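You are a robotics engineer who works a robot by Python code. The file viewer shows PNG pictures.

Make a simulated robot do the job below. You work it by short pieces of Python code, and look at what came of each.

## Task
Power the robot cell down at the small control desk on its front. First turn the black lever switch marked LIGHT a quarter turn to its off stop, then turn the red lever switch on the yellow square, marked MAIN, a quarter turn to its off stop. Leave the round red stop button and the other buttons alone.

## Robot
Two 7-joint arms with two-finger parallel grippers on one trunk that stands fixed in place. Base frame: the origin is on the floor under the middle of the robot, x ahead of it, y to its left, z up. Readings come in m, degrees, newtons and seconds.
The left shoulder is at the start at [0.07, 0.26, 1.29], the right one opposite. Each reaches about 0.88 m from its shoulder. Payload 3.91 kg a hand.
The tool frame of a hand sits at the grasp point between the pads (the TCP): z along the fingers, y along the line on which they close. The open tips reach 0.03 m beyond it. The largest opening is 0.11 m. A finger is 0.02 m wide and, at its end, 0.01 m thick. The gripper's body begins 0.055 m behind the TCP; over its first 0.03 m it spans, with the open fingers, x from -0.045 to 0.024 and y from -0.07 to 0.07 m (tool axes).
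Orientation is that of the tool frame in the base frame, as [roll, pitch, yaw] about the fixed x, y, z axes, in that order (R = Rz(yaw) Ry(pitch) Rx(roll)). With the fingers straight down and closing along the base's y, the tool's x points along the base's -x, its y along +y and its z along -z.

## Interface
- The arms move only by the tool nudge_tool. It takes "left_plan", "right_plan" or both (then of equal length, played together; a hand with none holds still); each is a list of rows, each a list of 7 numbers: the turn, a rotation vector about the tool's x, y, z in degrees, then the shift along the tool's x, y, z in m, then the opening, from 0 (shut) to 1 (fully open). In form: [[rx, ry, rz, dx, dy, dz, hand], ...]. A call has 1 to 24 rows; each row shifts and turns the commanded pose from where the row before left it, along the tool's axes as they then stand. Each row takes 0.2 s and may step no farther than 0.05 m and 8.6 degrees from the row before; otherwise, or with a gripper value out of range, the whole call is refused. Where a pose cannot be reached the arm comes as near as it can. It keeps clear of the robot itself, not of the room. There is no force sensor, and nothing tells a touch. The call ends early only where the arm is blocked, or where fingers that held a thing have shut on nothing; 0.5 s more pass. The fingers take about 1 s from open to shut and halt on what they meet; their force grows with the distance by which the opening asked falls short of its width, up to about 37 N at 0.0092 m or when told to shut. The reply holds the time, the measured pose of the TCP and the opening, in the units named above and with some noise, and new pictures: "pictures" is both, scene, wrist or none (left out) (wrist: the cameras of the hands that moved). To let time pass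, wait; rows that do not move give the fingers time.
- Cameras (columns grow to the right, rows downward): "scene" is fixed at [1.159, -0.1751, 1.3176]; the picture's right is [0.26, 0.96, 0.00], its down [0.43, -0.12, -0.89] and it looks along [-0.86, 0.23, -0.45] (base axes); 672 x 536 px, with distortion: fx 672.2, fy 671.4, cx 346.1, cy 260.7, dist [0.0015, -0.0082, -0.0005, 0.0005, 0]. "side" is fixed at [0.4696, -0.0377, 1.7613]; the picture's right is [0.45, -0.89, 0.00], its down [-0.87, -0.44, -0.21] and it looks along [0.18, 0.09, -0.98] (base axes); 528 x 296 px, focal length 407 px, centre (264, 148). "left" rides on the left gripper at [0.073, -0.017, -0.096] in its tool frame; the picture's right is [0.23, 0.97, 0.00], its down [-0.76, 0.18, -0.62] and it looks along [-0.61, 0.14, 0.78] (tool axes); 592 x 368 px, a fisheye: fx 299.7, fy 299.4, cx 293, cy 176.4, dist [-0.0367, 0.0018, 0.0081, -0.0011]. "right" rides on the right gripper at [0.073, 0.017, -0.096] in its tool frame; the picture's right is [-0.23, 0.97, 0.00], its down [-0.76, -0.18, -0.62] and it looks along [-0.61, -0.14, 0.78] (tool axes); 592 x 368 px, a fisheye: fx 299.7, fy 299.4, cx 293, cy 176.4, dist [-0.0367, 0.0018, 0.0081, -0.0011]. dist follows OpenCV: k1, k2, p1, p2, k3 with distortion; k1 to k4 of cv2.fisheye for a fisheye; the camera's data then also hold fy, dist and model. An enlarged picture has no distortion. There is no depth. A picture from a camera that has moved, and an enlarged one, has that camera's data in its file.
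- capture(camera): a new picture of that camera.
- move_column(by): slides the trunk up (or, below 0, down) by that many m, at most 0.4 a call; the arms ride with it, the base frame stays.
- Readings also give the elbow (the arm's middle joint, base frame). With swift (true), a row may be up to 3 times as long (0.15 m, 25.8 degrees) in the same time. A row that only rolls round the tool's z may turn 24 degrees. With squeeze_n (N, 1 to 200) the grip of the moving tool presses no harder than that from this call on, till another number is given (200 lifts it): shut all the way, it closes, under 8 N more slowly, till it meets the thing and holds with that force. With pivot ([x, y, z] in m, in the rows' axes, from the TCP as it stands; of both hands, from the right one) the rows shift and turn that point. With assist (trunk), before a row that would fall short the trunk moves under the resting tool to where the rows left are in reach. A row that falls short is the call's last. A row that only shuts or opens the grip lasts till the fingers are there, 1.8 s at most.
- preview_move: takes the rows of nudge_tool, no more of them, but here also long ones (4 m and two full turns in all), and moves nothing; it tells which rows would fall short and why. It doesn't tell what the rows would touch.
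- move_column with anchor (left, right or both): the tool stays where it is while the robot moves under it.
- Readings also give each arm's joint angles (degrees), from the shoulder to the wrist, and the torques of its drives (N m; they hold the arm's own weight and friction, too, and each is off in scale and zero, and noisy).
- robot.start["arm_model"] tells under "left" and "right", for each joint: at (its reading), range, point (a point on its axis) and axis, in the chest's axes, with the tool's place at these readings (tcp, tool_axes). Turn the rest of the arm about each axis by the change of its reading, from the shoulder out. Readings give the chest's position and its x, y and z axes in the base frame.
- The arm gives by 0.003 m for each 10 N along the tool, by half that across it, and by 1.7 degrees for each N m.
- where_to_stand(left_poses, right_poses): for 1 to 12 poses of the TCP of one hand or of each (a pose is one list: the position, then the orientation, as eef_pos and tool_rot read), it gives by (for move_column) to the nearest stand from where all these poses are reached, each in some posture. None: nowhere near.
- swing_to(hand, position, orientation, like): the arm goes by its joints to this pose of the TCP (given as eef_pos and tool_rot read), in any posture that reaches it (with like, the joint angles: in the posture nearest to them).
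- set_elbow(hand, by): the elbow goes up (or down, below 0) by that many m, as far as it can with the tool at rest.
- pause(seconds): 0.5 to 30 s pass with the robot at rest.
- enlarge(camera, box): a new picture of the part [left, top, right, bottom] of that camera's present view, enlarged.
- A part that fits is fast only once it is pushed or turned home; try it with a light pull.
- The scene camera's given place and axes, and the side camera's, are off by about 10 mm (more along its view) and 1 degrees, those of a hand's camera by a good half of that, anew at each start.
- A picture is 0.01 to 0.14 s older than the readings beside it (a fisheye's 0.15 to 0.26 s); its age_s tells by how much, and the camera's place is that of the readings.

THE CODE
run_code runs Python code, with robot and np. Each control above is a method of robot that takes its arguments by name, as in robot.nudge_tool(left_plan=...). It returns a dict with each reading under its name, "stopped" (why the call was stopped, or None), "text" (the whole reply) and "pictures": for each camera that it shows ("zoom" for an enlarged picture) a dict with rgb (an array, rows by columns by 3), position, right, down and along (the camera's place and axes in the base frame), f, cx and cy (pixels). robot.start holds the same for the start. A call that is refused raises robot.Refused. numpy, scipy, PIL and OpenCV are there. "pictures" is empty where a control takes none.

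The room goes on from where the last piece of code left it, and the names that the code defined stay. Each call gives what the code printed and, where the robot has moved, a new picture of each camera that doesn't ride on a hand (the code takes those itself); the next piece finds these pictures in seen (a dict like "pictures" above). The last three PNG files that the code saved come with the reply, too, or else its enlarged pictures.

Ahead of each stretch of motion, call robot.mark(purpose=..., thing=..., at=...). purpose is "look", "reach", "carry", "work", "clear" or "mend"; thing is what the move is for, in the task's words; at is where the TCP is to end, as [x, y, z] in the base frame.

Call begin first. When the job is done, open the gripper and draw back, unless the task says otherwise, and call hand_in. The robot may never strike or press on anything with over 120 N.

Request:
begin()

```text
The code runs in /workdir/runs/start0.
t: 0.0
left_eef_pos: [0.499, 0.1744, 1.0982]
left_tool_rot: [180.0, 0.0, 180.0]
left_gripper_width: 0.1099
left_joint angles: [105.8, 25.3, -98.9, 107.7, -83.6, 12.9, 172.0]
left_joint torques: [20.86, 0.45, 5.33, 0.0, 0.06, -0.05, 0.25]
left_elbow: [0.4103, 0.3939, 1.3812]
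right_eef_pos: [0.4356, -0.1384, 1.1543]
right_tool_rot: [-180.0, -0.1, -179.9]
right_gripper_width: 0.1099
right_joint angles: [120.7, 21.4, -104.8, 120.8, -72.4, 22.8, -170.8]
right_joint torques: [19.22, -0.03, 5.28, -1.06, -0.04, 0.09, -0.09]
right_elbow: [0.3877, -0.3716, 1.4708]
trunk travel left (down, up): [-0.8, 0.14]
chest position: [-0.0005, -0.0009, 1.2903]
chest axes: [[1.0, 0.0004, -0.0002], [-0.0004, 1.0, 0.0], [0.0002, 0.0, 1.0]]
at 0 s; pictures: scene, side
```

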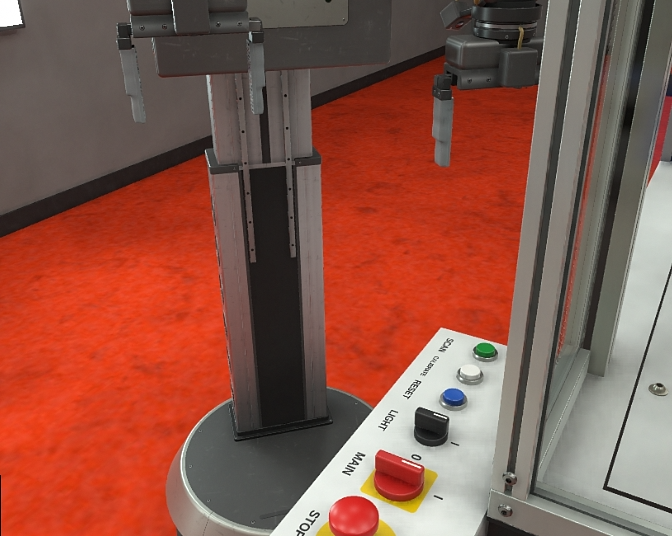

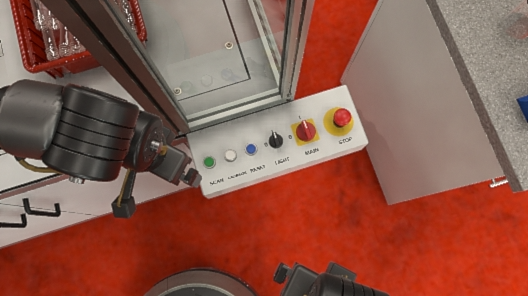

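```python
from PIL import Image
print(robot.start.keys())
print(robot.start['arm_model'])
a=robot.enlarge(camera='scene',box=[330,370,490,520])
b=robot.enlarge(camera='side',box=[245,100,335,170])
for n,r in (('a',a),('b',b)):
    p=r['pictures']['zoom']; Image.fromarray(p['rgb']).save(n+'.png'); print({k:v for k,v in p.items() if k!='rgb'},p['rgb'].shape)
```

```text
dict_keys(['stopped', 'text', 't', 'left_eef_pos', 'left_tool_rot', 'left_gripper_width', 'left_joint angles', 'left_joint torques', 'left_elbow', 'right_eef_pos', 'right_tool_rot', 'right_gripper_width', 'right_joint angles', 'right_joint torques', 'right_elbow', 'trunk travel left (down, up)', 'chest position', 'chest axes', 'pictures', 'arm_model'])
{'left': {'at': [105.77, 25.34, -98.94, 107.7, -83.65, 12.92, 171.98], 'range': [[-66.0, 170.0], [-23.0, 147.0], [-147.0, 147.0], [2.0, 144.0], [-84.0, 84.0], [-115.0, 115.0], [-172.0, 172.0]], 'point': [[0.0698, 0.1878, 0.0001], [0.0698, 0.2601, 0.0001], [0.1685, 0.3087, 0.028], [0.4128, 0.3944, 0.0921], [0.4806, 0.171, 0.074], [0.4978, 0.1734, -0.0016], [0.4978, 0.1734, -0.0566]], 'axis': [[0.0, -1.0, 0.0], [-0.272, 0.0, 0.9623], [-0.8697, -0.4279, -0.2459], [0.2047, 0.1405, -0.9687], [-0.9651, -0.1363, -0.2237], [-0.1398, 0.9902, -0.0001], [-0.0002, 0.0001, 1.0]], 'slides': [False, False, False, False, False, False, False], 'tcp': [0.4979, 0.1734, -0.1916], 'tool_axes': [[-1.0, -0.0003, -0.0002], [-0.0003, 1.0, -0.0001], [0.0002, -0.0001, -1.0]]}, 'right': {'at': [120.73, 21.36, -104.83, 120.78, -72.43, 22.84, -170.78], 'range': [[-66.0, 170.0], [-23.0, 147.0], [-147.0, 147.0], [2.0, 144.0], [-84.0, 84.0], [-115.0, 115.0], [-172.0, 172.0]], 'point': [[0.0698, -0.1878, 0.0001], [0.0698, -0.2602, 0.0001], [0.1606, -0.3015, 0.0541], [0.3861, -0.3701, 0.179],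 [0.4056, -0.1428, 0.1265], [0.4354, -0.1379, 0.0551], [0.4354, -0.1379, 0.0001]], 'axis': [[0.0, -1.0, 0.0], [0.5112, 0.0, -0.8595], [0.8004, -0.3643, 0.476], [-0.414, 0.2383, 0.8785], [0.9095, 0.1478, 0.3885], [-0.1605, 0.987, 0.0001], [0.0004, 0.0002, -1.0]], 'slides': [False, False, False, False, False, False, False], 'tcp': [0.4354, -0.1379, -0.1349], 'tool_axes': [[-1.0, -0.0003, -0.0004], [-0.0003, 1.0, 0.0002], [0.0004, 0.0002, -1.0]]}}
{'position': array([ 1.159 , -0.1751,  1.3176]), 'right': array([0.2625, 0.9649, 0.    ]), 'down': array([ 0.4332, -0.1179, -0.8935]), 'along': array([-0.8622,  0.2346, -0.449 ]), 'f': 2404.1, 'cx': 107.6, 'cy': -391.5, 'age_s': 0.093} (538, 672, 3)
{'position': array([ 0.4696, -0.0377,  1.7613]), 'right': array([ 0.4489, -0.8936,  0.    ]), 'down': array([-0.8746, -0.4393, -0.2052]), 'along': array([ 0.1834,  0.0921, -0.9787]), 'f': 1719.4, 'cx': 154.1, 'cy': 203.0, 'age_s': 0.096} (296, 528, 3)
at 0 s; pictures: a.png, b.png
```

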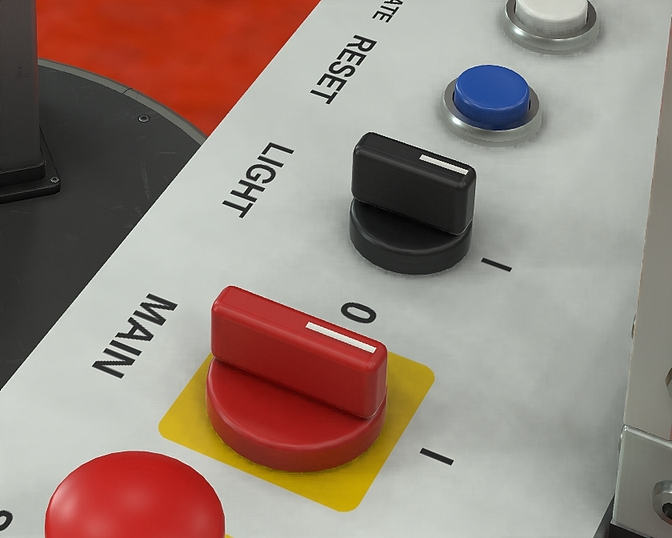

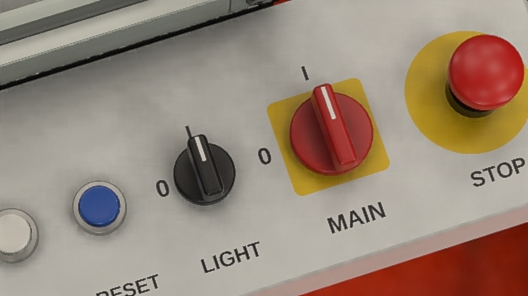

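```python
A=a['pictures']['zoom'];B=b['pictures']['zoom']
def ray(p,u,v):
    d=p['along']+p['right']*(u-p['cx'])/p['f']+p['down']*(v-p['cy'])/p['f']
    return np.array(p['position']),d/np.linalg.norm(d)
def tri(rs):
    M=np.zeros((3,3));y=np.zeros(3)
    for o,d in rs:
        P=np.eye(3)-np.outer(d,d);M+=P;y+=P@o
    x=np.linalg.solve(M,y)
    return x,[round(float(np.linalg.norm(np.cross(x-o,d))),4) for o,d in rs]
pts={'light_mark_tip':((467,172),(197,138)),'light_mark_in':((420,157),(204,160)),
'main_mark_tip':((375,350),(323,88)),'main_mark_in':((307,326),(333,118)),
'light_I':((497,265),(187.5,131)),'main_I':((436,457),(305,73)),'main_0':((358,313),(264,156)),
'blue':((492,88),(99,205)),'y1':((436,368),(267,103)),'y2':((350,514),(357,77)),'y3':((156,430),(390,167)),
'MAIN':((135,336),(356,218)),'LIGHT':((258,180),(231,257))}
for k,(p,q) in pts.items():
    x,e=tri([ray(A,*p),ray(B,*q)]);print(k,x.round(4),e)
r=robot.capture(camera='right');Image.fromarray(r['pictures']['right']['rgb']).save('r.png')
l=robot.capture(camera='left');Image.fromarray(l['pictures']['left']['rgb']).save('l.png')
print({k:v for k,v in r['pictures']['right'].items() if k!='rgb'})
s=robot.enlarge(camera='side',box=[120,40,400,220]);Image.fromarray(s['pictures']['zoom']['rgb']).resize((1056,592)).save('s.png')
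```

```text
light_mark_tip [0.6791 0.049  0.8808] [0.0088, 0.0088]
light_mark_in [0.6697 0.0397 0.8806] [0.008, 0.008]
main_mark_tip [0.734  0.0013 0.8788] [0.0086, 0.0086]
main_mark_in [ 0.7211 -0.0113  0.8783] [0.0077, 0.0077]
light_I [0.6868 0.0574 0.8523] [0.0082, 0.0082]
main_I [0.7458 0.0148 0.8504] [0.0086, 0.0086]
main_0 [0.6929 0.014  0.851 ] [0.0081, 0.0081]
blue [0.6266 0.0807 0.8635] [0.0085, 0.0085]
y1 [0.72   0.0255 0.8535] [0.0082, 0.0082]
y2 [ 0.7565 -0.012   0.8494] [0.0083, 0.0083]
y3 [ 0.7179 -0.0501  0.8499] [0.0077, 0.0077]
MAIN [ 0.6839 -0.0459  0.8497] [0.0075, 0.0075]
LIGHT [0.6343 0.0052 0.8516] [0.0078, 0.0078]
{'position': array([ 0.3627, -0.122 ,  1.2498]), 'right': array([2.278e-01, 9.737e-01, 1.000e-04]), 'down': array([ 0.7617, -0.1783,  0.6229]), 'along': array([ 0.6065, -0.1418, -0.7823]), 'f': 299.7, 'cx': 293.0, 'cy': 176.4, 'fy': 299.4, 'dist': array([-0.0367,  0.0018,  0.0081, -0.0011]), 'model': 'fisheye', 'age_s': 0.176}
at 0 s; pictures: r.png, l.png, s.png
```

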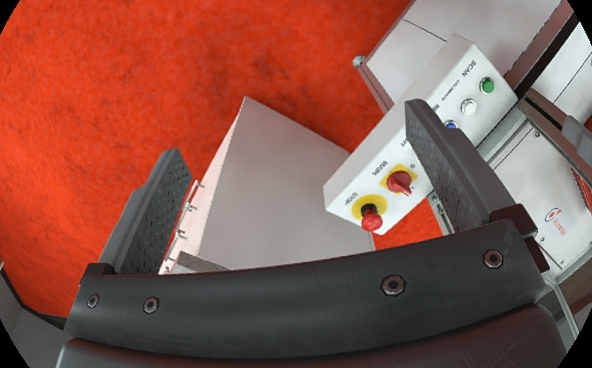

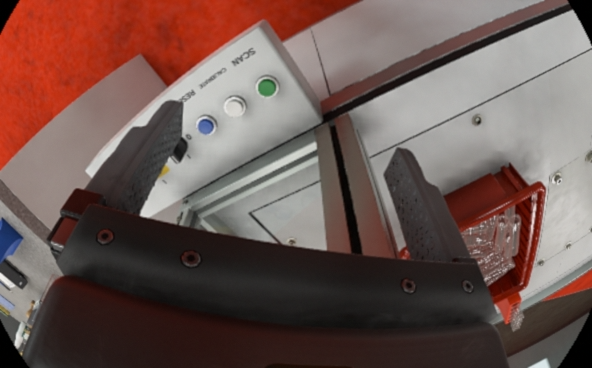

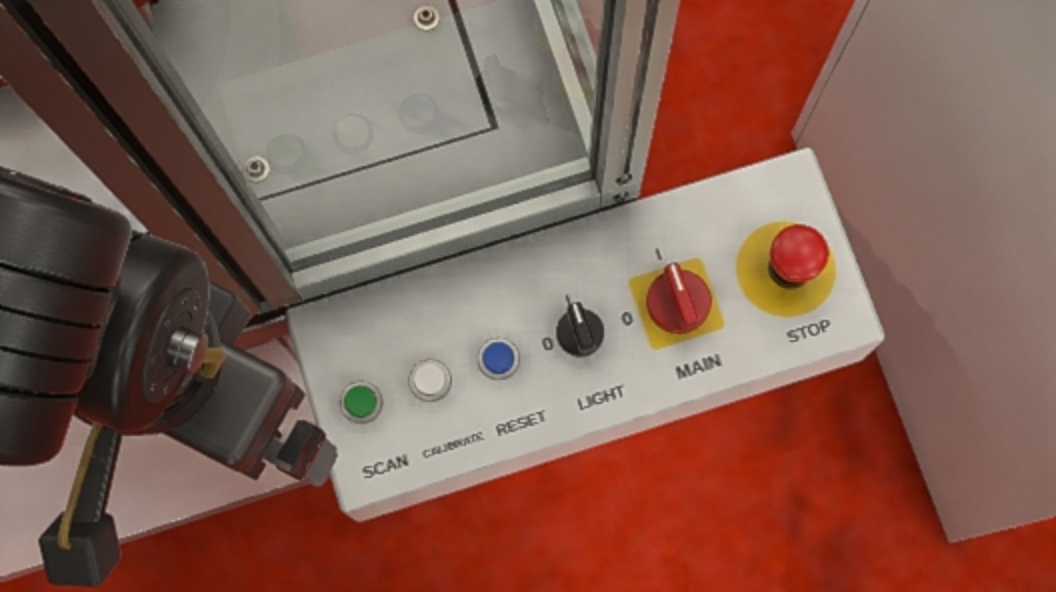

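```python
def enl(cam,box,name=None,scale=1):
    r=robot.enlarge(camera=cam,box=box);p=r['pictures']['zoom']
    if name:
        im=Image.fromarray(p['rgb'])
        if scale!=1: im=im.resize((im.width*scale,im.height*scale),Image.BICUBIC)
        im.save(name)
    print({k:v for k,v in p.items() if k!='rgb'},p['rgb'].shape)
    return p
G=enl('scene',[100,0,560,200],'g.png',2)
R0=enl('right',[310,20,540,245],'r0.png',2)
L0=enl('left',[80,10,380,230],'l0.png',2)
```

```text
{'position': array([ 1.159 , -0.1751,  1.3176]), 'right': array([0.2625, 0.9649, 0.    ]), 'down': array([ 0.4332, -0.1179, -0.8935]), 'along': array([-0.8622,  0.2346, -0.449 ]), 'f': 981.9, 'cx': 359.6, 'cy': 405.0, 'age_s': 0.093} (538, 672, 3)
{'position': array([ 0.3627, -0.122 ,  1.2498]), 'right': array([2.278e-01, 9.737e-01, 1.000e-04]), 'down': array([ 0.7617, -0.1783,  0.6229]), 'along': array([ 0.6065, -0.1418, -0.7823]), 'f': 466.4, 'cx': -26.9, 'cy': 416.9, 'age_s': 0.176} (592, 592, 3)
{'position': array([0.4263, 0.158 , 1.1943]), 'right': array([-2.258e-01,  9.742e-01,  2.000e-04]), 'down': array([0.7624, 0.1766, 0.6225]), 'along': array([ 0.6064,  0.1407, -0.7826]), 'f': 426.2, 'cx': 446.2, 'cy': 422.2, 'age_s': 0.199} (592, 592, 3)
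at 0 s; pictures: g.png, r0.png, l0.png
```

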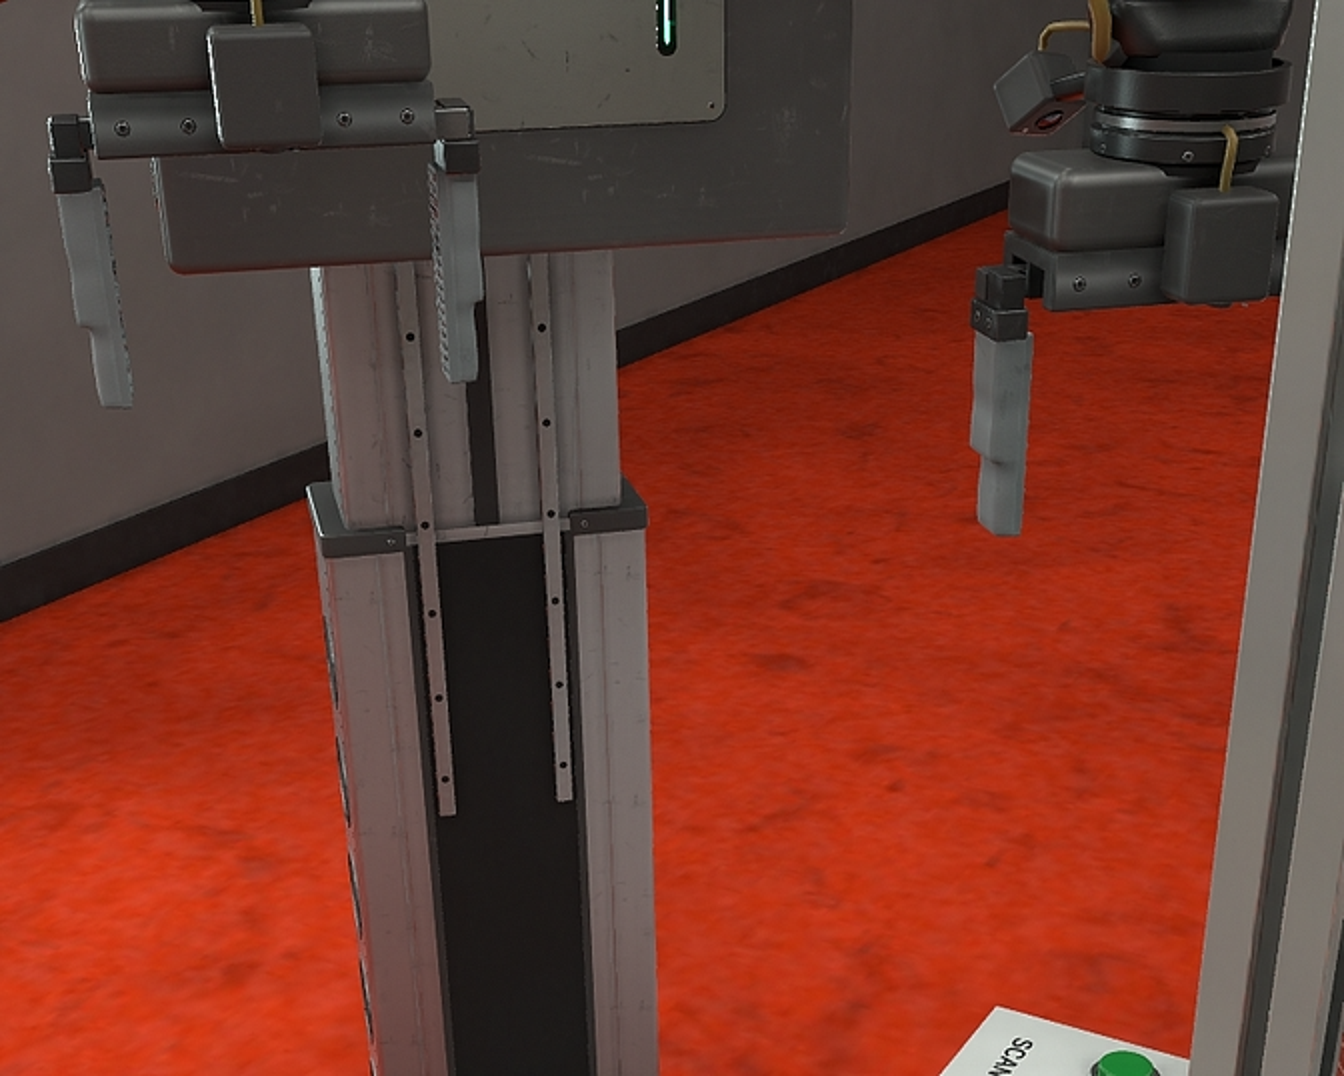

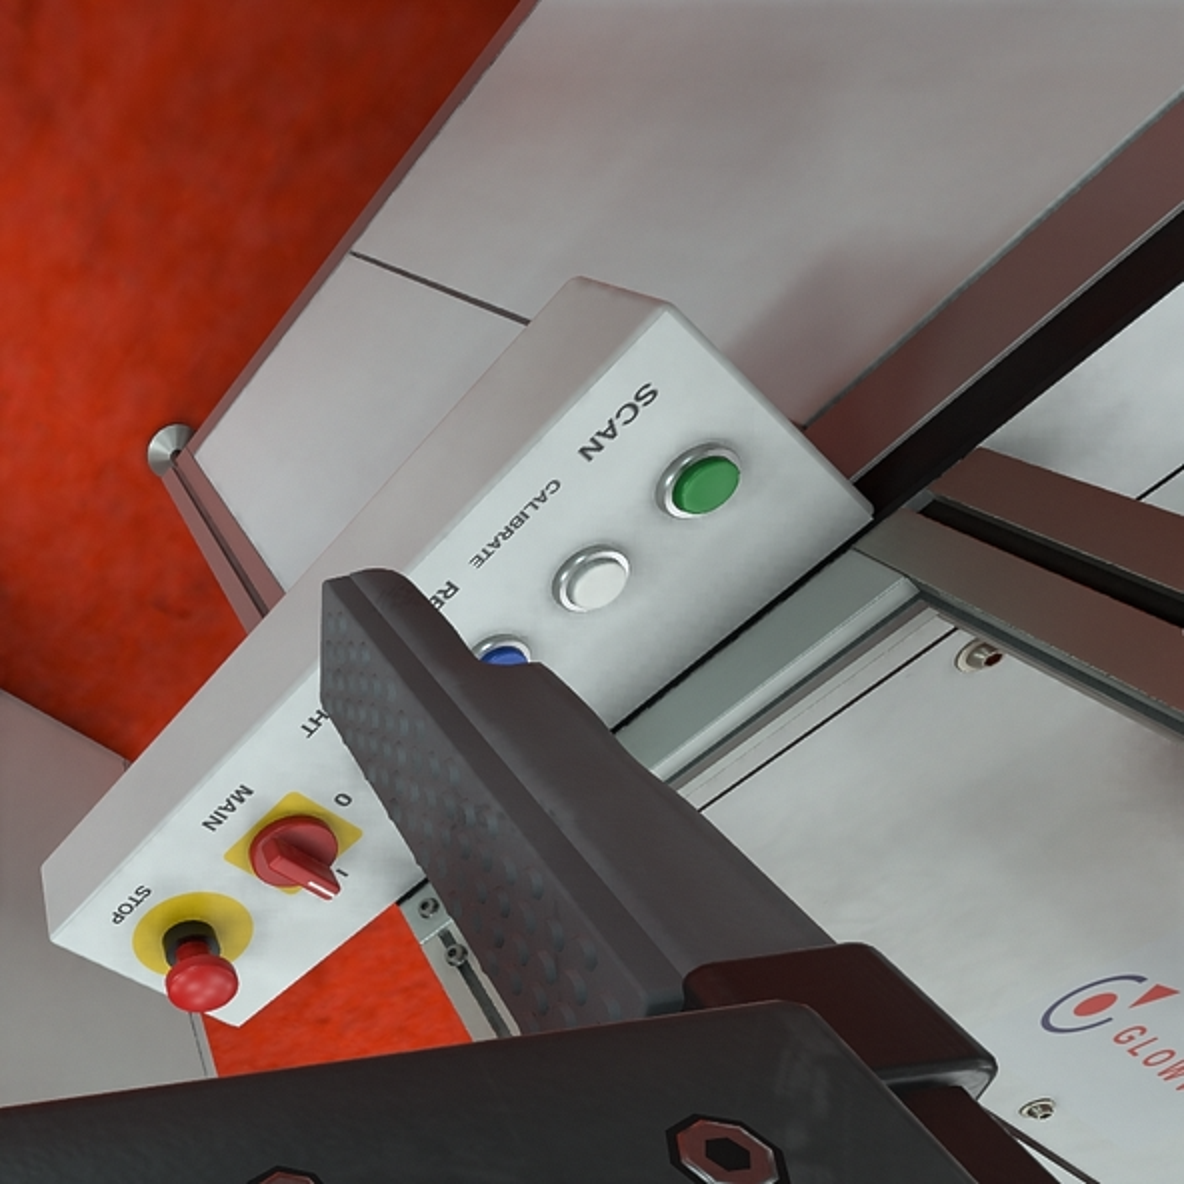

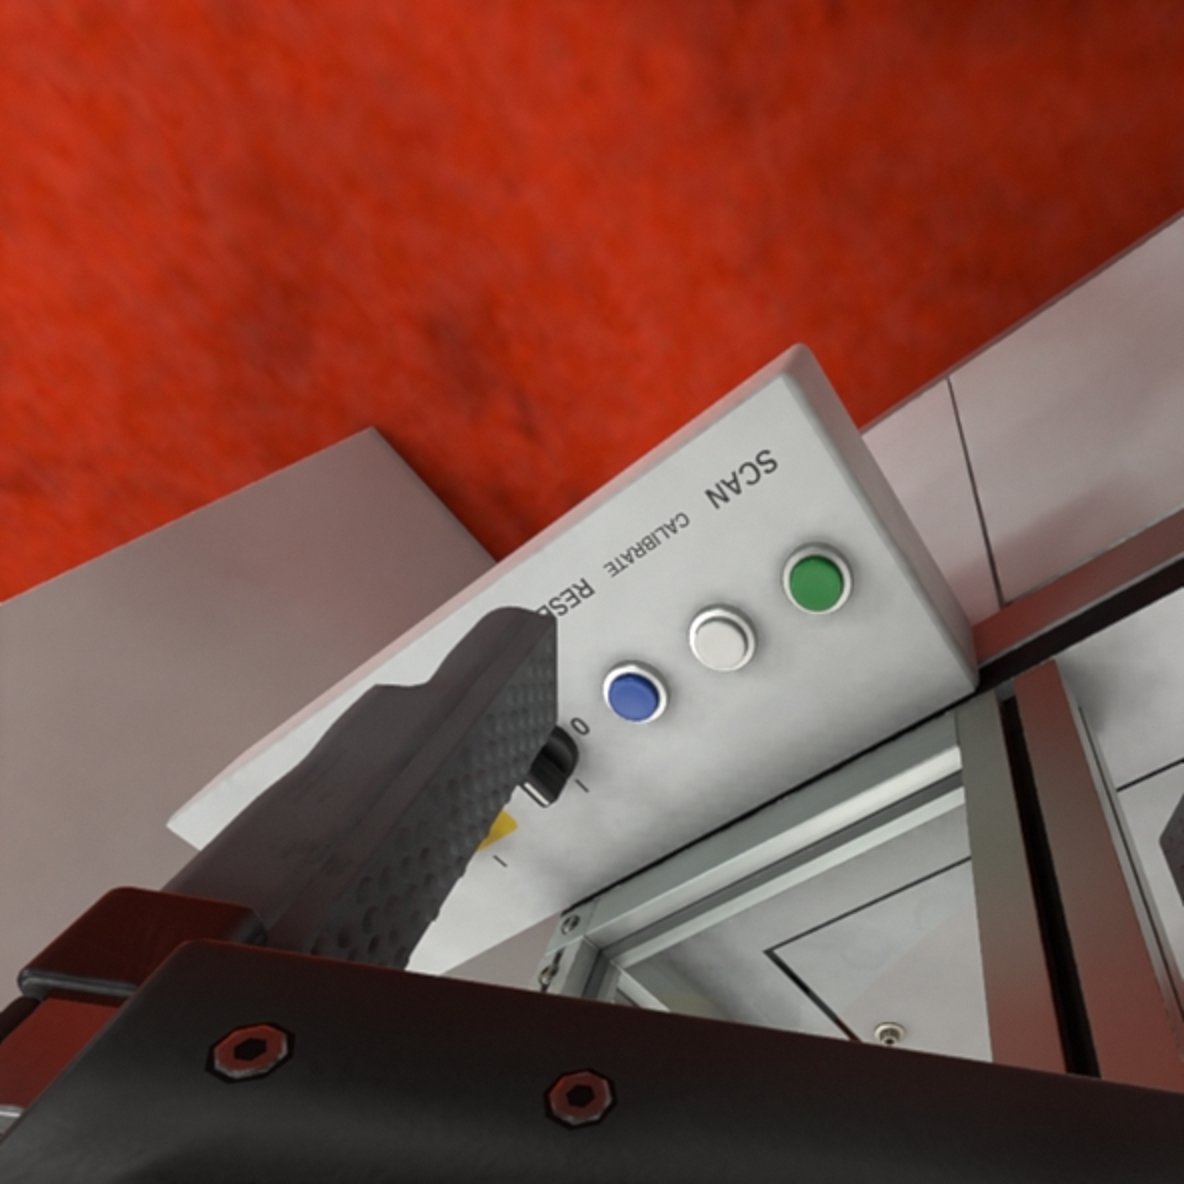

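```python
S0=s['pictures']['zoom']
C0=enl('scene',[290,310,560,536],'c0.png',2)
S1=enl('side',[180,125,300,200],'s1.png',2)
S2=enl('side',[255,85,375,165],'s2.png',2)
```

```text
{'position': array([ 1.159 , -0.1751,  1.3176]), 'right': array([0.2625, 0.9649, 0.    ]), 'down': array([ 0.4332, -0.1179, -0.8935]), 'along': array([-0.8622,  0.2346, -0.449 ]), 'f': 1596.0, 'cx': 148.7, 'cy': -117.3, 'age_s': 0.093} (538, 672, 3)
{'position': array([ 0.4696, -0.0377,  1.7613]), 'right': array([ 0.4489, -0.8936,  0.    ]), 'down': array([-0.8746, -0.4393, -0.2052]), 'along': array([ 0.1834,  0.0921, -0.9787]), 'f': 1604.8, 'cx': 358.7, 'cy': 90.8, 'age_s': 0.096} (296, 528, 3)
{'position': array([ 0.4696, -0.0377,  1.7613]), 'right': array([ 0.4489, -0.8936,  0.    ]), 'down': array([-0.8746, -0.4393, -0.2052]), 'along': array([ 0.1834,  0.0921, -0.9787]), 'f': 1504.5, 'cx': 75.3, 'cy': 233.1, 'age_s': 0.096} (296, 528, 3)
at 0 s; pictures: c0.png, s1.png, s2.png
```

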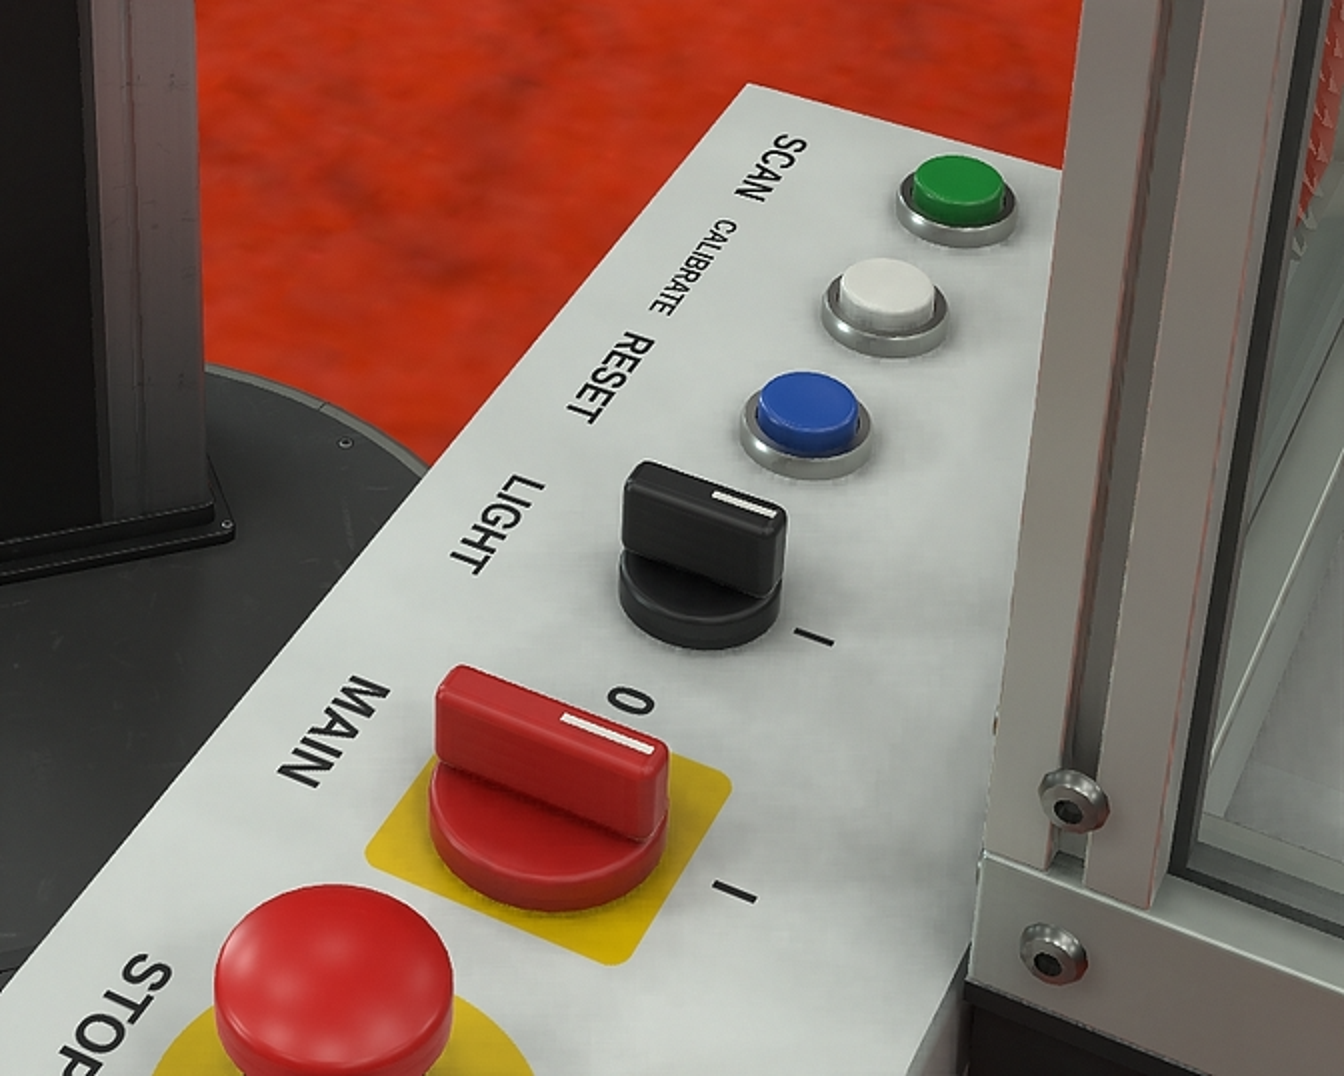

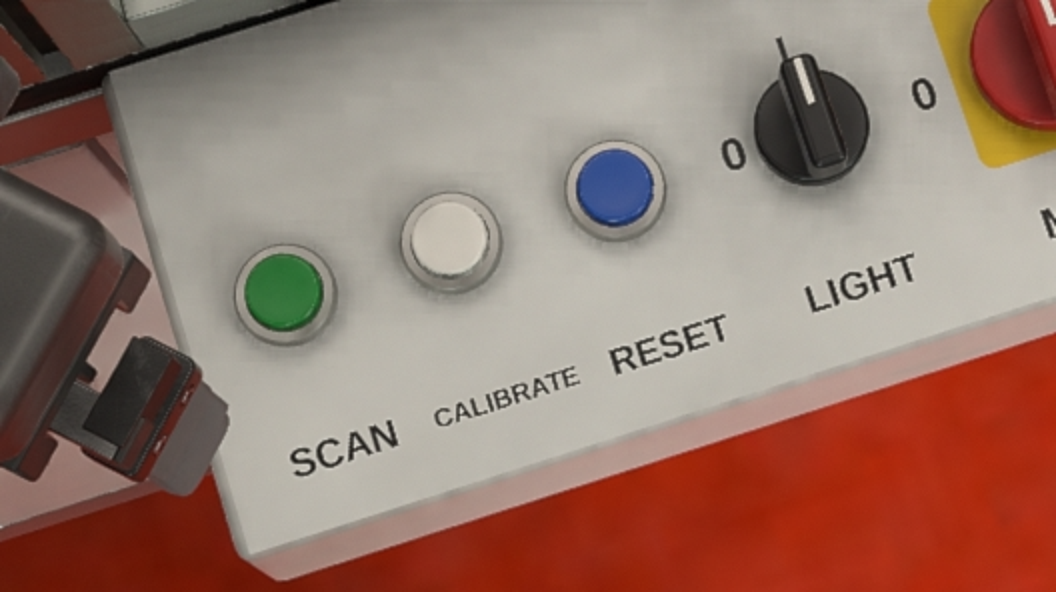

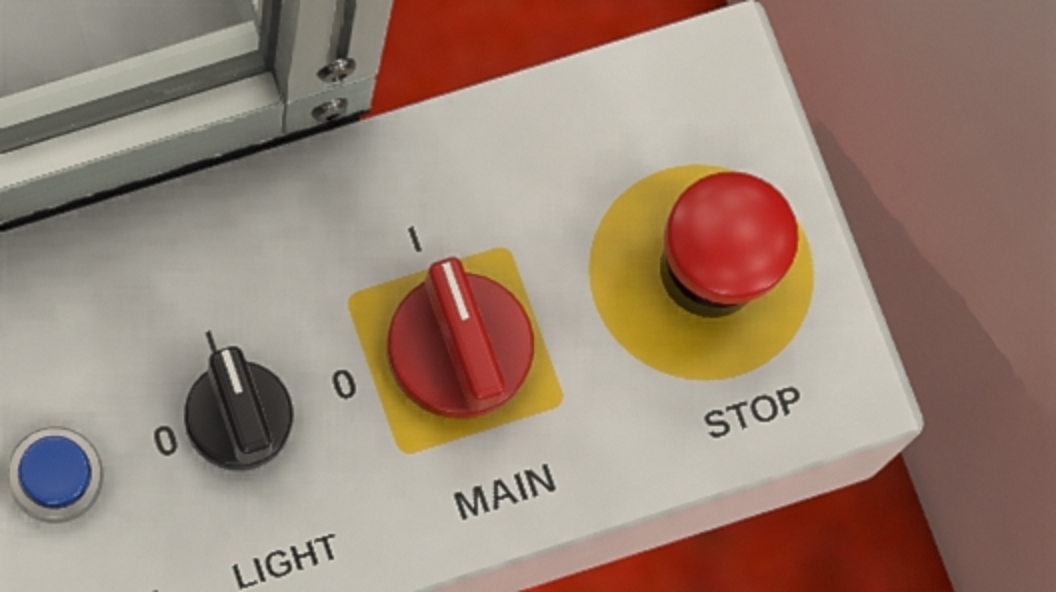

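```python
from scipy.spatial.transform import Rotation as Ro
from scipy.optimize import least_squares
st=robot.start
def pose(r,h='right'): return np.array(r[h+'_eef_pos']),Ro.from_euler('xyz',r[h+'_tool_rot'],degrees=True).as_matrix()
PR0=pose(st);PL0=pose(st,'left')
# views: (camera, pic, scale, {name:(u,v)})
views=[
('scene',C0,2,{'green':(959,177),'white':(887,285),'blue':(808,399),'lt':(776,515),'li':(713,494),'mt':(654,751),'mi':(562,717),'lI':(814,637),'mI':(735,892),'m0':(631,700),'cFL':(749,85),'MAIN':(333,731),'LIGHT':(497,522),'SCAN':(771,168),'stop':(334,955),'b1':(1068,811),'b2':(1047,962)}),
('side',S1,2,{'green':(283,290),'white':(449,238),'blue':(615,186),'lt':(797,58),'li':(810,103),'lI':(782,48),'m0':(924,94),'l0':(733,154),'cFL':(246,554),'cBL':(108,73),'LIGHT':(862,283),'SCAN':(344,448)}),
('side',S2,2,{'blue':(55,470),'lt':(226,350),'li':(238,392),'mt':(446,263),'mi':(464,319),'mI':(414,239),'m0':(344,384),'l0':(165,440),'MAIN':(505,492),'STOP':(754,412),'cFR':(921,424),'cBR':(754,2),'stop':(733,233),'b1':(339,69),'b2':(331,109)}),
('right',R0,2,{'green':(710,486),'white':(599,584),'m0':(343,800),'mI':(343,874),'mt':(328,896),'mi':(309,882),'cFL':(668,306),'cBL':(873,515),'cFR':(52,937),'cBR':(239,1026),'MAIN':(228,808),'STOP':(131,904),'SCAN':(617,422),'stop':(202,987)}),
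('left',L0,2,{'green':(815,584),'white':(719,643),'blue':(632,699),'l0':(580,726),'lI':(582,786),'mI':(500,861),'cFL':(787,375),'cBL':(975,688),'cFR':(168,826),'SCAN':(741,479)}),
]
def tp(P,v): return P[0]+P[1]@np.array(v)
known=[('scene',G,2,tp(PR0,[-.01,-.055,.03]),(133,406)),('scene',G,2,tp(PR0,[-.01,.055,.03]),(450,382)),('scene',G,2,tp(PL0,[-.01,-.055,.03]),(1021,532)),
('right',R0,2,tp(PR0,[.01,.055,.03]),(323,580)),('right',R0,2,tp(PR0,[-.01,.055,.03]),(321,706)),
('left',L0,2,tp(PL0,[.01,-.055,.03]),(556,615)),('left',L0,2,tp(PL0,[-.01,-.055,.03]),(557,727))]
cams=['scene','side','right','left']
def camT(p,c):
    R=np.array([p['right'],p['down'],p['along']]).T
    return np.array(p['position'])+R@c[:3],R@Ro.from_rotvec(c[3:]).as_matrix()
def proj(p,c,X):
    o,R=camT(p,c);x=R.T@(np.array(X)-o)
    return np.array([p['cx']+p['f']*x[0]/x[2],p['cy']+p['f']*x[1]/x[2]]),x[2]
def cray(p,c,u,v):
    o,R=camT(p,c);d=R@np.array([(u-p['cx'])/p['f'],(v-p['cy'])/p['f'],1]);return o,d/np.linalg.norm(d)
flat=['lI','mI','m0','l0','MAIN','LIGHT','SCAN','STOP']
def BA(verbose=True):
    names=sorted({k for v in views for k in v[3]})
    X0=[tri([ray(v[1],v[3][n][0]/v[2],v[3][n][1]/v[2]) for v in views if n in v[3]])[0] for n in names]
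    def un(x): return {c:x[6*i:6*i+6] for i,c in enumerate(cams)},{n:x[24+3*i:27+3*i] for i,n in enumerate(names)}
    def res(x):
        C,X=un(x);r=[]
        for c in cams:
            k=1 if c in('scene','side') else .6
            r+=list(C[c][:3]/(np.array([.007,.007,.012])*k))+list(C[c][3:]/(np.radians(.7)*k))
        for c,p,s_,o in views:
            for n,uv in o.items():
                q,z=proj(p,C[c],X[n]);sg=.0005 if n[0]!='c' and n not in('stop','MAIN','LIGHT','SCAN','STOP') else .0012
                r+=list((q-np.array(uv)/s_)*z/p['f']/sg)
        for c,p,s_,P,uv in known:
            q,z=proj(p,C[c],P);r+=list((q-np.array(uv)/s_)*z/p['f']/.0012)
        zs=np.array([X[n][2] for n in flat]);r+=list((zs-zs.mean())/.0003)
        return np.array(r)
    sol=least_squares(res,np.r_[np.zeros(24),np.ravel(X0)],x_scale=.01)
    C,X=un(sol.x);cov=np.linalg.inv(sol.jac.T@sol.jac);sd=np.sqrt(np.diag(cov))
    if verbose:
        print('cost',sol.cost,len(sol.fun))
        for c in cams:print(c,C[c][:3].round(4),np.degrees(C[c][3:]).round(2))
        for i,n in enumerate(names):print(n,X[n].round(4),sd[24+3*i:27+3*i].round(4))
        for c,p,s_,P,uv in known:print(c,(proj(p,C[c],P)[0]*s_).round(),uv)
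    return C,X
C,X=BA()
d=X['STOP']-X['SCAN'];print(np.degrees(np.arctan2(d[1],d[0])))
d=X['cFR']-X['cFL'];print(np.degrees(np.arctan2(d[1],d[0])))
```

```text
cost 62.670221500362096 182
scene [-0.0056  0.0224  0.0103] [1.02 0.4  0.49]
side [ 0.0031  0.004  -0.0265] [ 0.89 -0.59 -0.5 ]
right [-0.002  -0.0012 -0.0044] [-0.18 -0.05 -0.06]
left [ 0.0048 -0.0003 -0.0107] [ 0.16 -0.39 -0.42]
LIGHT [0.6401 0.0077 0.8477] [0.0018 0.0015 0.0016]
MAIN [ 0.6918 -0.0442  0.8477] [0.0018 0.0015 0.0016]
SCAN [0.5264 0.1208 0.8476] [0.0015 0.0014 0.0016]
STOP [ 0.7515 -0.1038  0.8477] [0.0021 0.0018 0.0017]
b1 [0.7835 0.063  0.8825] [0.0018 0.0016 0.0018]
b2 [0.7828 0.0634 0.8458] [0.0018 0.0016 0.0019]
blue [0.6307 0.0849 0.8571] [0.0014 0.0012 0.0016]
cBL [0.5939 0.2386 0.8459] [0.0019 0.0022 0.0031]
cBR [ 0.8786 -0.0454  0.8475] [0.0031 0.0021 0.0035]
cFL [0.4861 0.1323 0.8453] [0.0016 0.0014 0.0021]
cFR [ 0.7724 -0.154   0.8449] [0.0025 0.0019 0.0027]
green [0.5581 0.1574 0.8572] [0.0014 0.0014 0.0017]
l0 [0.6573 0.0592 0.8477] [0.0015 0.0013 0.0016]
lI [0.693  0.0602 0.8476] [0.0016 0.0014 0.0016]
li [0.6757 0.0429 0.8746] [0.0015 0.0013 0.0016]
lt [0.686  0.0523 0.875 ] [0.0015 0.0013 0.0016]
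m0 [0.7001 0.0164 0.8477] [0.0016 0.0013 0.0016]
mI [0.7538 0.0174 0.8479] [0.0017 0.0015 0.0017]
mi [ 0.7292 -0.0095  0.8755] [0.0016 0.0014 0.0016]
mt [0.7428 0.0025 0.8754] [0.0017 0.0014 0.0016]
stop [ 0.7866 -0.0719  0.8895] [0.002  0.0017 0.0019]
white [0.5943 0.1212 0.8564] [0.0014 0.0013 0.0016]
scene [133. 403.] (133, 406)
scene [446. 382.] (450, 382)
scene [1022.  532.] (1021, 532)
right [320. 582.] (323, 580)
right [318. 699.] (321, 706)
left [561. 622.] (556, 615)
left [562. 723.] (557, 727)
-44.93948179401857
-44.999146855994674
at 0 s; pictures: none, as the robot has not moved
```

```python
nn=np.array([1,1,0])/2**.5; rr=np.array([1,-1,0])/2**.5; ez=np.array([0,0,1.])
LI=np.array([.6742,.0414,.875]);MA=np.array([.726,-.0104,.875])
def Rt(yaw,lean=0,az=205):
    # yaw: azimuth of tool x ; body leans toward azimuth az
    a=np.radians(az);ax=np.cross(ez,[np.cos(a),np.sin(a),0])
    return Ro.from_rotvec(ax*np.radians(lean)).as_matrix()@Ro.from_euler('xyz',[180,0,yaw],degrees=True).as_matrix()
def eul(R):return Ro.from_matrix(R).as_euler('xyz',degrees=True)
def gp(S,yaw,lean,az=205):
    R=Rt(yaw,lean,az);return S-ez*.007-R[:,2]*.023,R
for nm,S in(('L',LI),('M',MA)):
  for lean in(0,4,6,8,10,12):
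    ps=[[*map(float,gp(S,y,lean)[0]),*map(float,eul(gp(S,y,lean)[1]))] for y in(-135,-90,-45)]
    w=robot.where_to_stand(right_poses=ps);print(nm,lean,w['text'][:250])
AM=st['arm_model']
def fk(q,h='right'):
    m=AM[h];R=np.eye(3);t=np.zeros(3);P=[]
    for i in range(7):
        p=np.array(m['point'][i]);a=np.array(m['axis'][i]);a=a/np.linalg.norm(a)
        P.append(R@p+t)
        Ri=Ro.from_rotvec(a*np.radians(q[i]-m['at'][i])).as_matrix()
        t=t+R@(p-Ri@p);R=R@Ri
    return R@np.array(m['tcp'])+t,R@np.array(m['tool_axes']).T,np.array(P)
e=enl('side',[0,0,230,260],'e.png',2)
e2=enl('left',[330,0,592,330],'e2.png',2)
```

```text
L 0 by: None
L 4 by: None
L 6 by: -0.2
L 8 by: -0.2
L 10 by: -0.2
L 12 by: -0.2
M 0 by: None
M 4 by: None
M 6 by: None
M 8 by: None
M 10 by: None
M 12 by: None
{'position': array([ 0.4696, -0.0377,  1.7613]), 'right': array([ 0.4489, -0.8936,  0.    ]), 'down': array([-0.8746, -0.4393, -0.2052]), 'along': array([ 0.1834,  0.0921, -0.9787]), 'f': 462.9, 'cx': 300.6, 'cy': 168.5, 'age_s': 0.096} (296, 528, 3)
{'position': array([0.4263, 0.158 , 1.1943]), 'right': array([-2.258e-01,  9.742e-01,  2.000e-04]), 'down': array([0.7624, 0.1766, 0.6225]), 'along': array([ 0.6064,  0.1407, -0.7826]), 'f': 138.0, 'cx': 295.8, 'cy': 295.8, 'age_s': 0.199} (592, 592, 3)
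at 0 s; pictures: scene, side, e.png, e2.png
```

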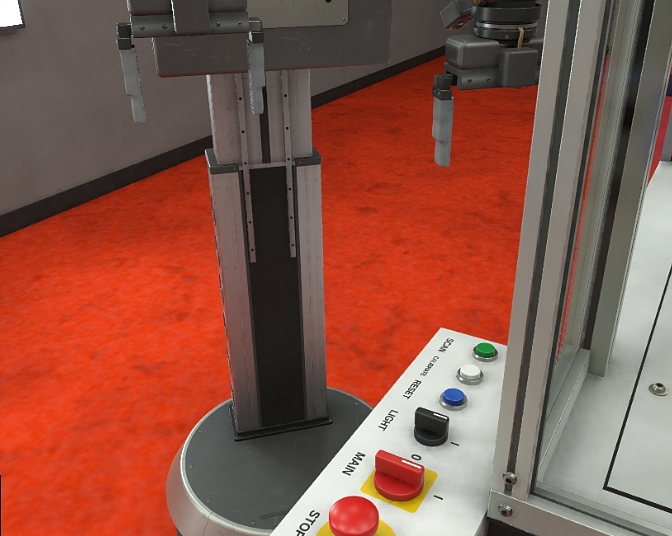

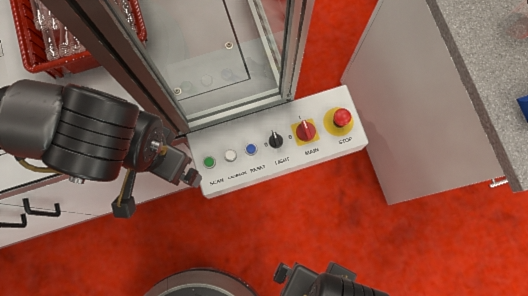

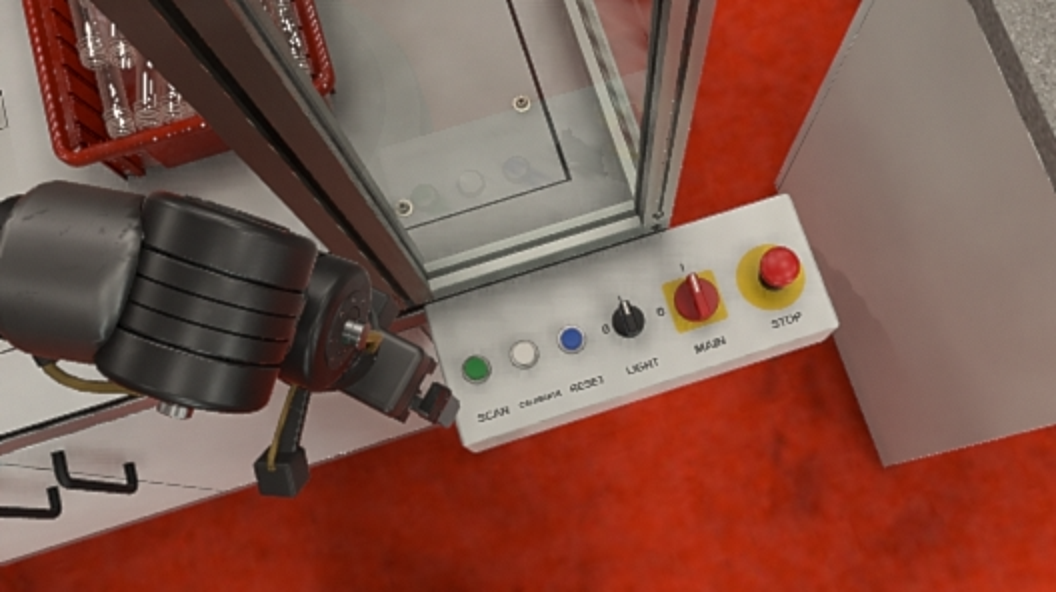

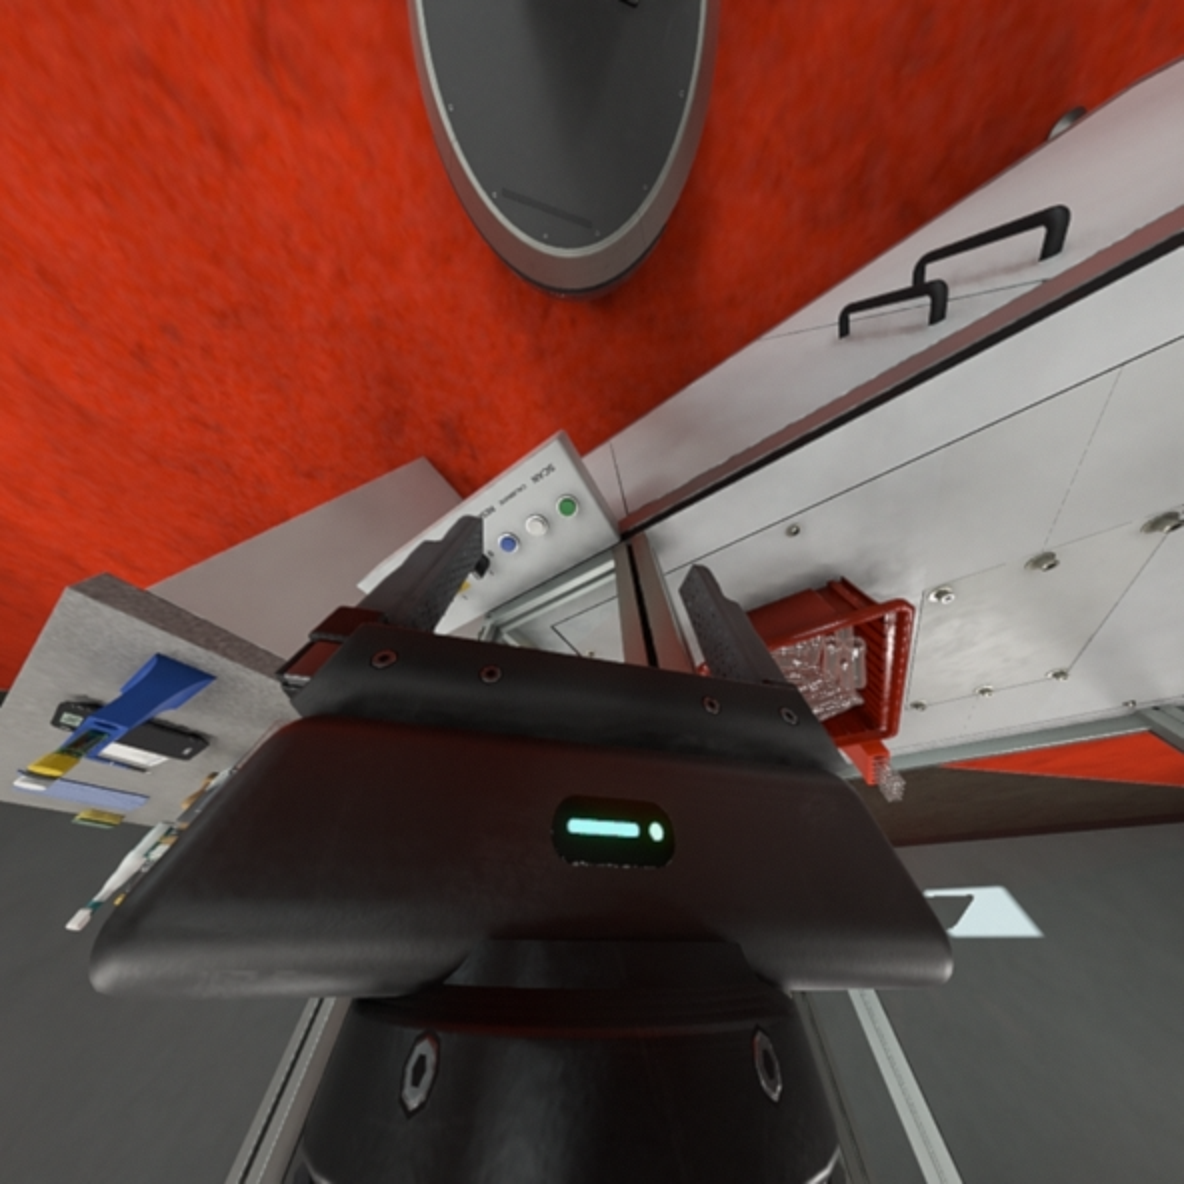

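```python
def P6(p,R):return [*map(float,p),*map(float,eul(R))]
for h,az in(('right',202),('left',160)):
 for nm,S in(('L',LI),('M',MA)):
  out=[]
  for lean in(0,4,8,12,14,16,20,25,30):
    w=robot.where_to_stand(**{h+'_poses':[P6(*gp(S,y,lean,az)) for y in(-135,-45)]});out.append((lean,w['text'][4:30]))
  print(h,nm,out)
def rows_from(P,poses,grips):
    p,R=P;rows=[]
    for (p2,R2),g in zip(poses,grips):
        rows.append([*map(float,np.degrees(Ro.from_matrix(R.T@R2).as_rotvec())),*map(float,R.T@(p2-p)),float(g)]);p,R=p2,R2
    return rows
def ik(p,R,q0,cz,h='right',w=1e-4):
    rg=np.array(AM[h]['range'])
    def f(q):
        a,b,_=fk(q,h);return np.r_[a+[0,0,cz]-p,.2*Ro.from_matrix(b@R.T).as_rotvec(),w*np.radians(q-q0)]
    s=least_squares(f,np.clip(q0,rg[:,0]+.01,rg[:,1]-.01),bounds=(rg[:,0],rg[:,1]));return s.x,np.linalg.norm(s.fun[:6])
for nm,S in(('L',LI),('M',MA)):
  for lean in(0,4,6,8,12,16):
    q,e_=ik(*gp(S,-135,lean,202),np.array([90,0,-90,40,-70,0,100.]),1.09);print(nm,lean,q.round(),round(e_,4))
```

```text
right L [(0, 'None'), (4, 'None'), (8, '-0.2'), (12, '-0.2'), (14, '-0.2'), (16, '-0.2'), (20, '-0.2'), (25, '-0.2'), (30, '-0.2')]
right M [(0, 'None'), (4, 'None'), (8, 'None'), (12, 'None'), (14, '-0.2'), (16, '-0.2'), (20, '-0.2'), (25, '-0.2'), (30, '-0.2')]
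left L [(0, '-0.2'), (4, '-0.2'), (8, '-0.2'), (12, '-0.2'), (14, '-0.2'), (16, '-0.2'), (20, '-0.2'), (25, '-0.2'), (30, '-0.1')]
left M [(0, 'None'), (4, 'None'), (8, 'None'), (12, 'None'), (14, 'None'), (16, '-0.2'), (20, '-0.2'), (25, '-0.2'), (30, '-0.2')]
L 0 [ 106.  -23. -147.   36.  -49.   57.  121.] 0.0181
L 4 [ 107.  -23. -147.   37.  -47.   55.  123.] 0.0071
L 6 [ 107.  -23. -147.   38.  -46.   53.  124.] 0.0018
L 8 [ 105.  -23. -139.   33.  -59.   47.  112.] 0.0
L 12 [ 100.  -20. -110.   26.  -77.   20.   94.] 0.0
L 16 [ 97. -12. -94.  39. -78.   1.  97.] 0.0
M 0 [ 102.  -19. -147.   27.  -53.   56.  110.] 0.0341
M 4 [ 102.  -19. -147.   26.  -52.   54.  110.] 0.0222
M 6 [ 102.  -20. -147.   26.  -52.   54.  110.] 0.0163
M 8 [ 102.  -20. -147.   26.  -52.   53.  110.] 0.0104
M 12 [ 102.  -19. -145.   26.  -52.   50.  109.] 0.0
M 16 [ 100.  -16. -121.   25.  -67.   29.   94.] 0.0
at 0 s; pictures: scene, side
```

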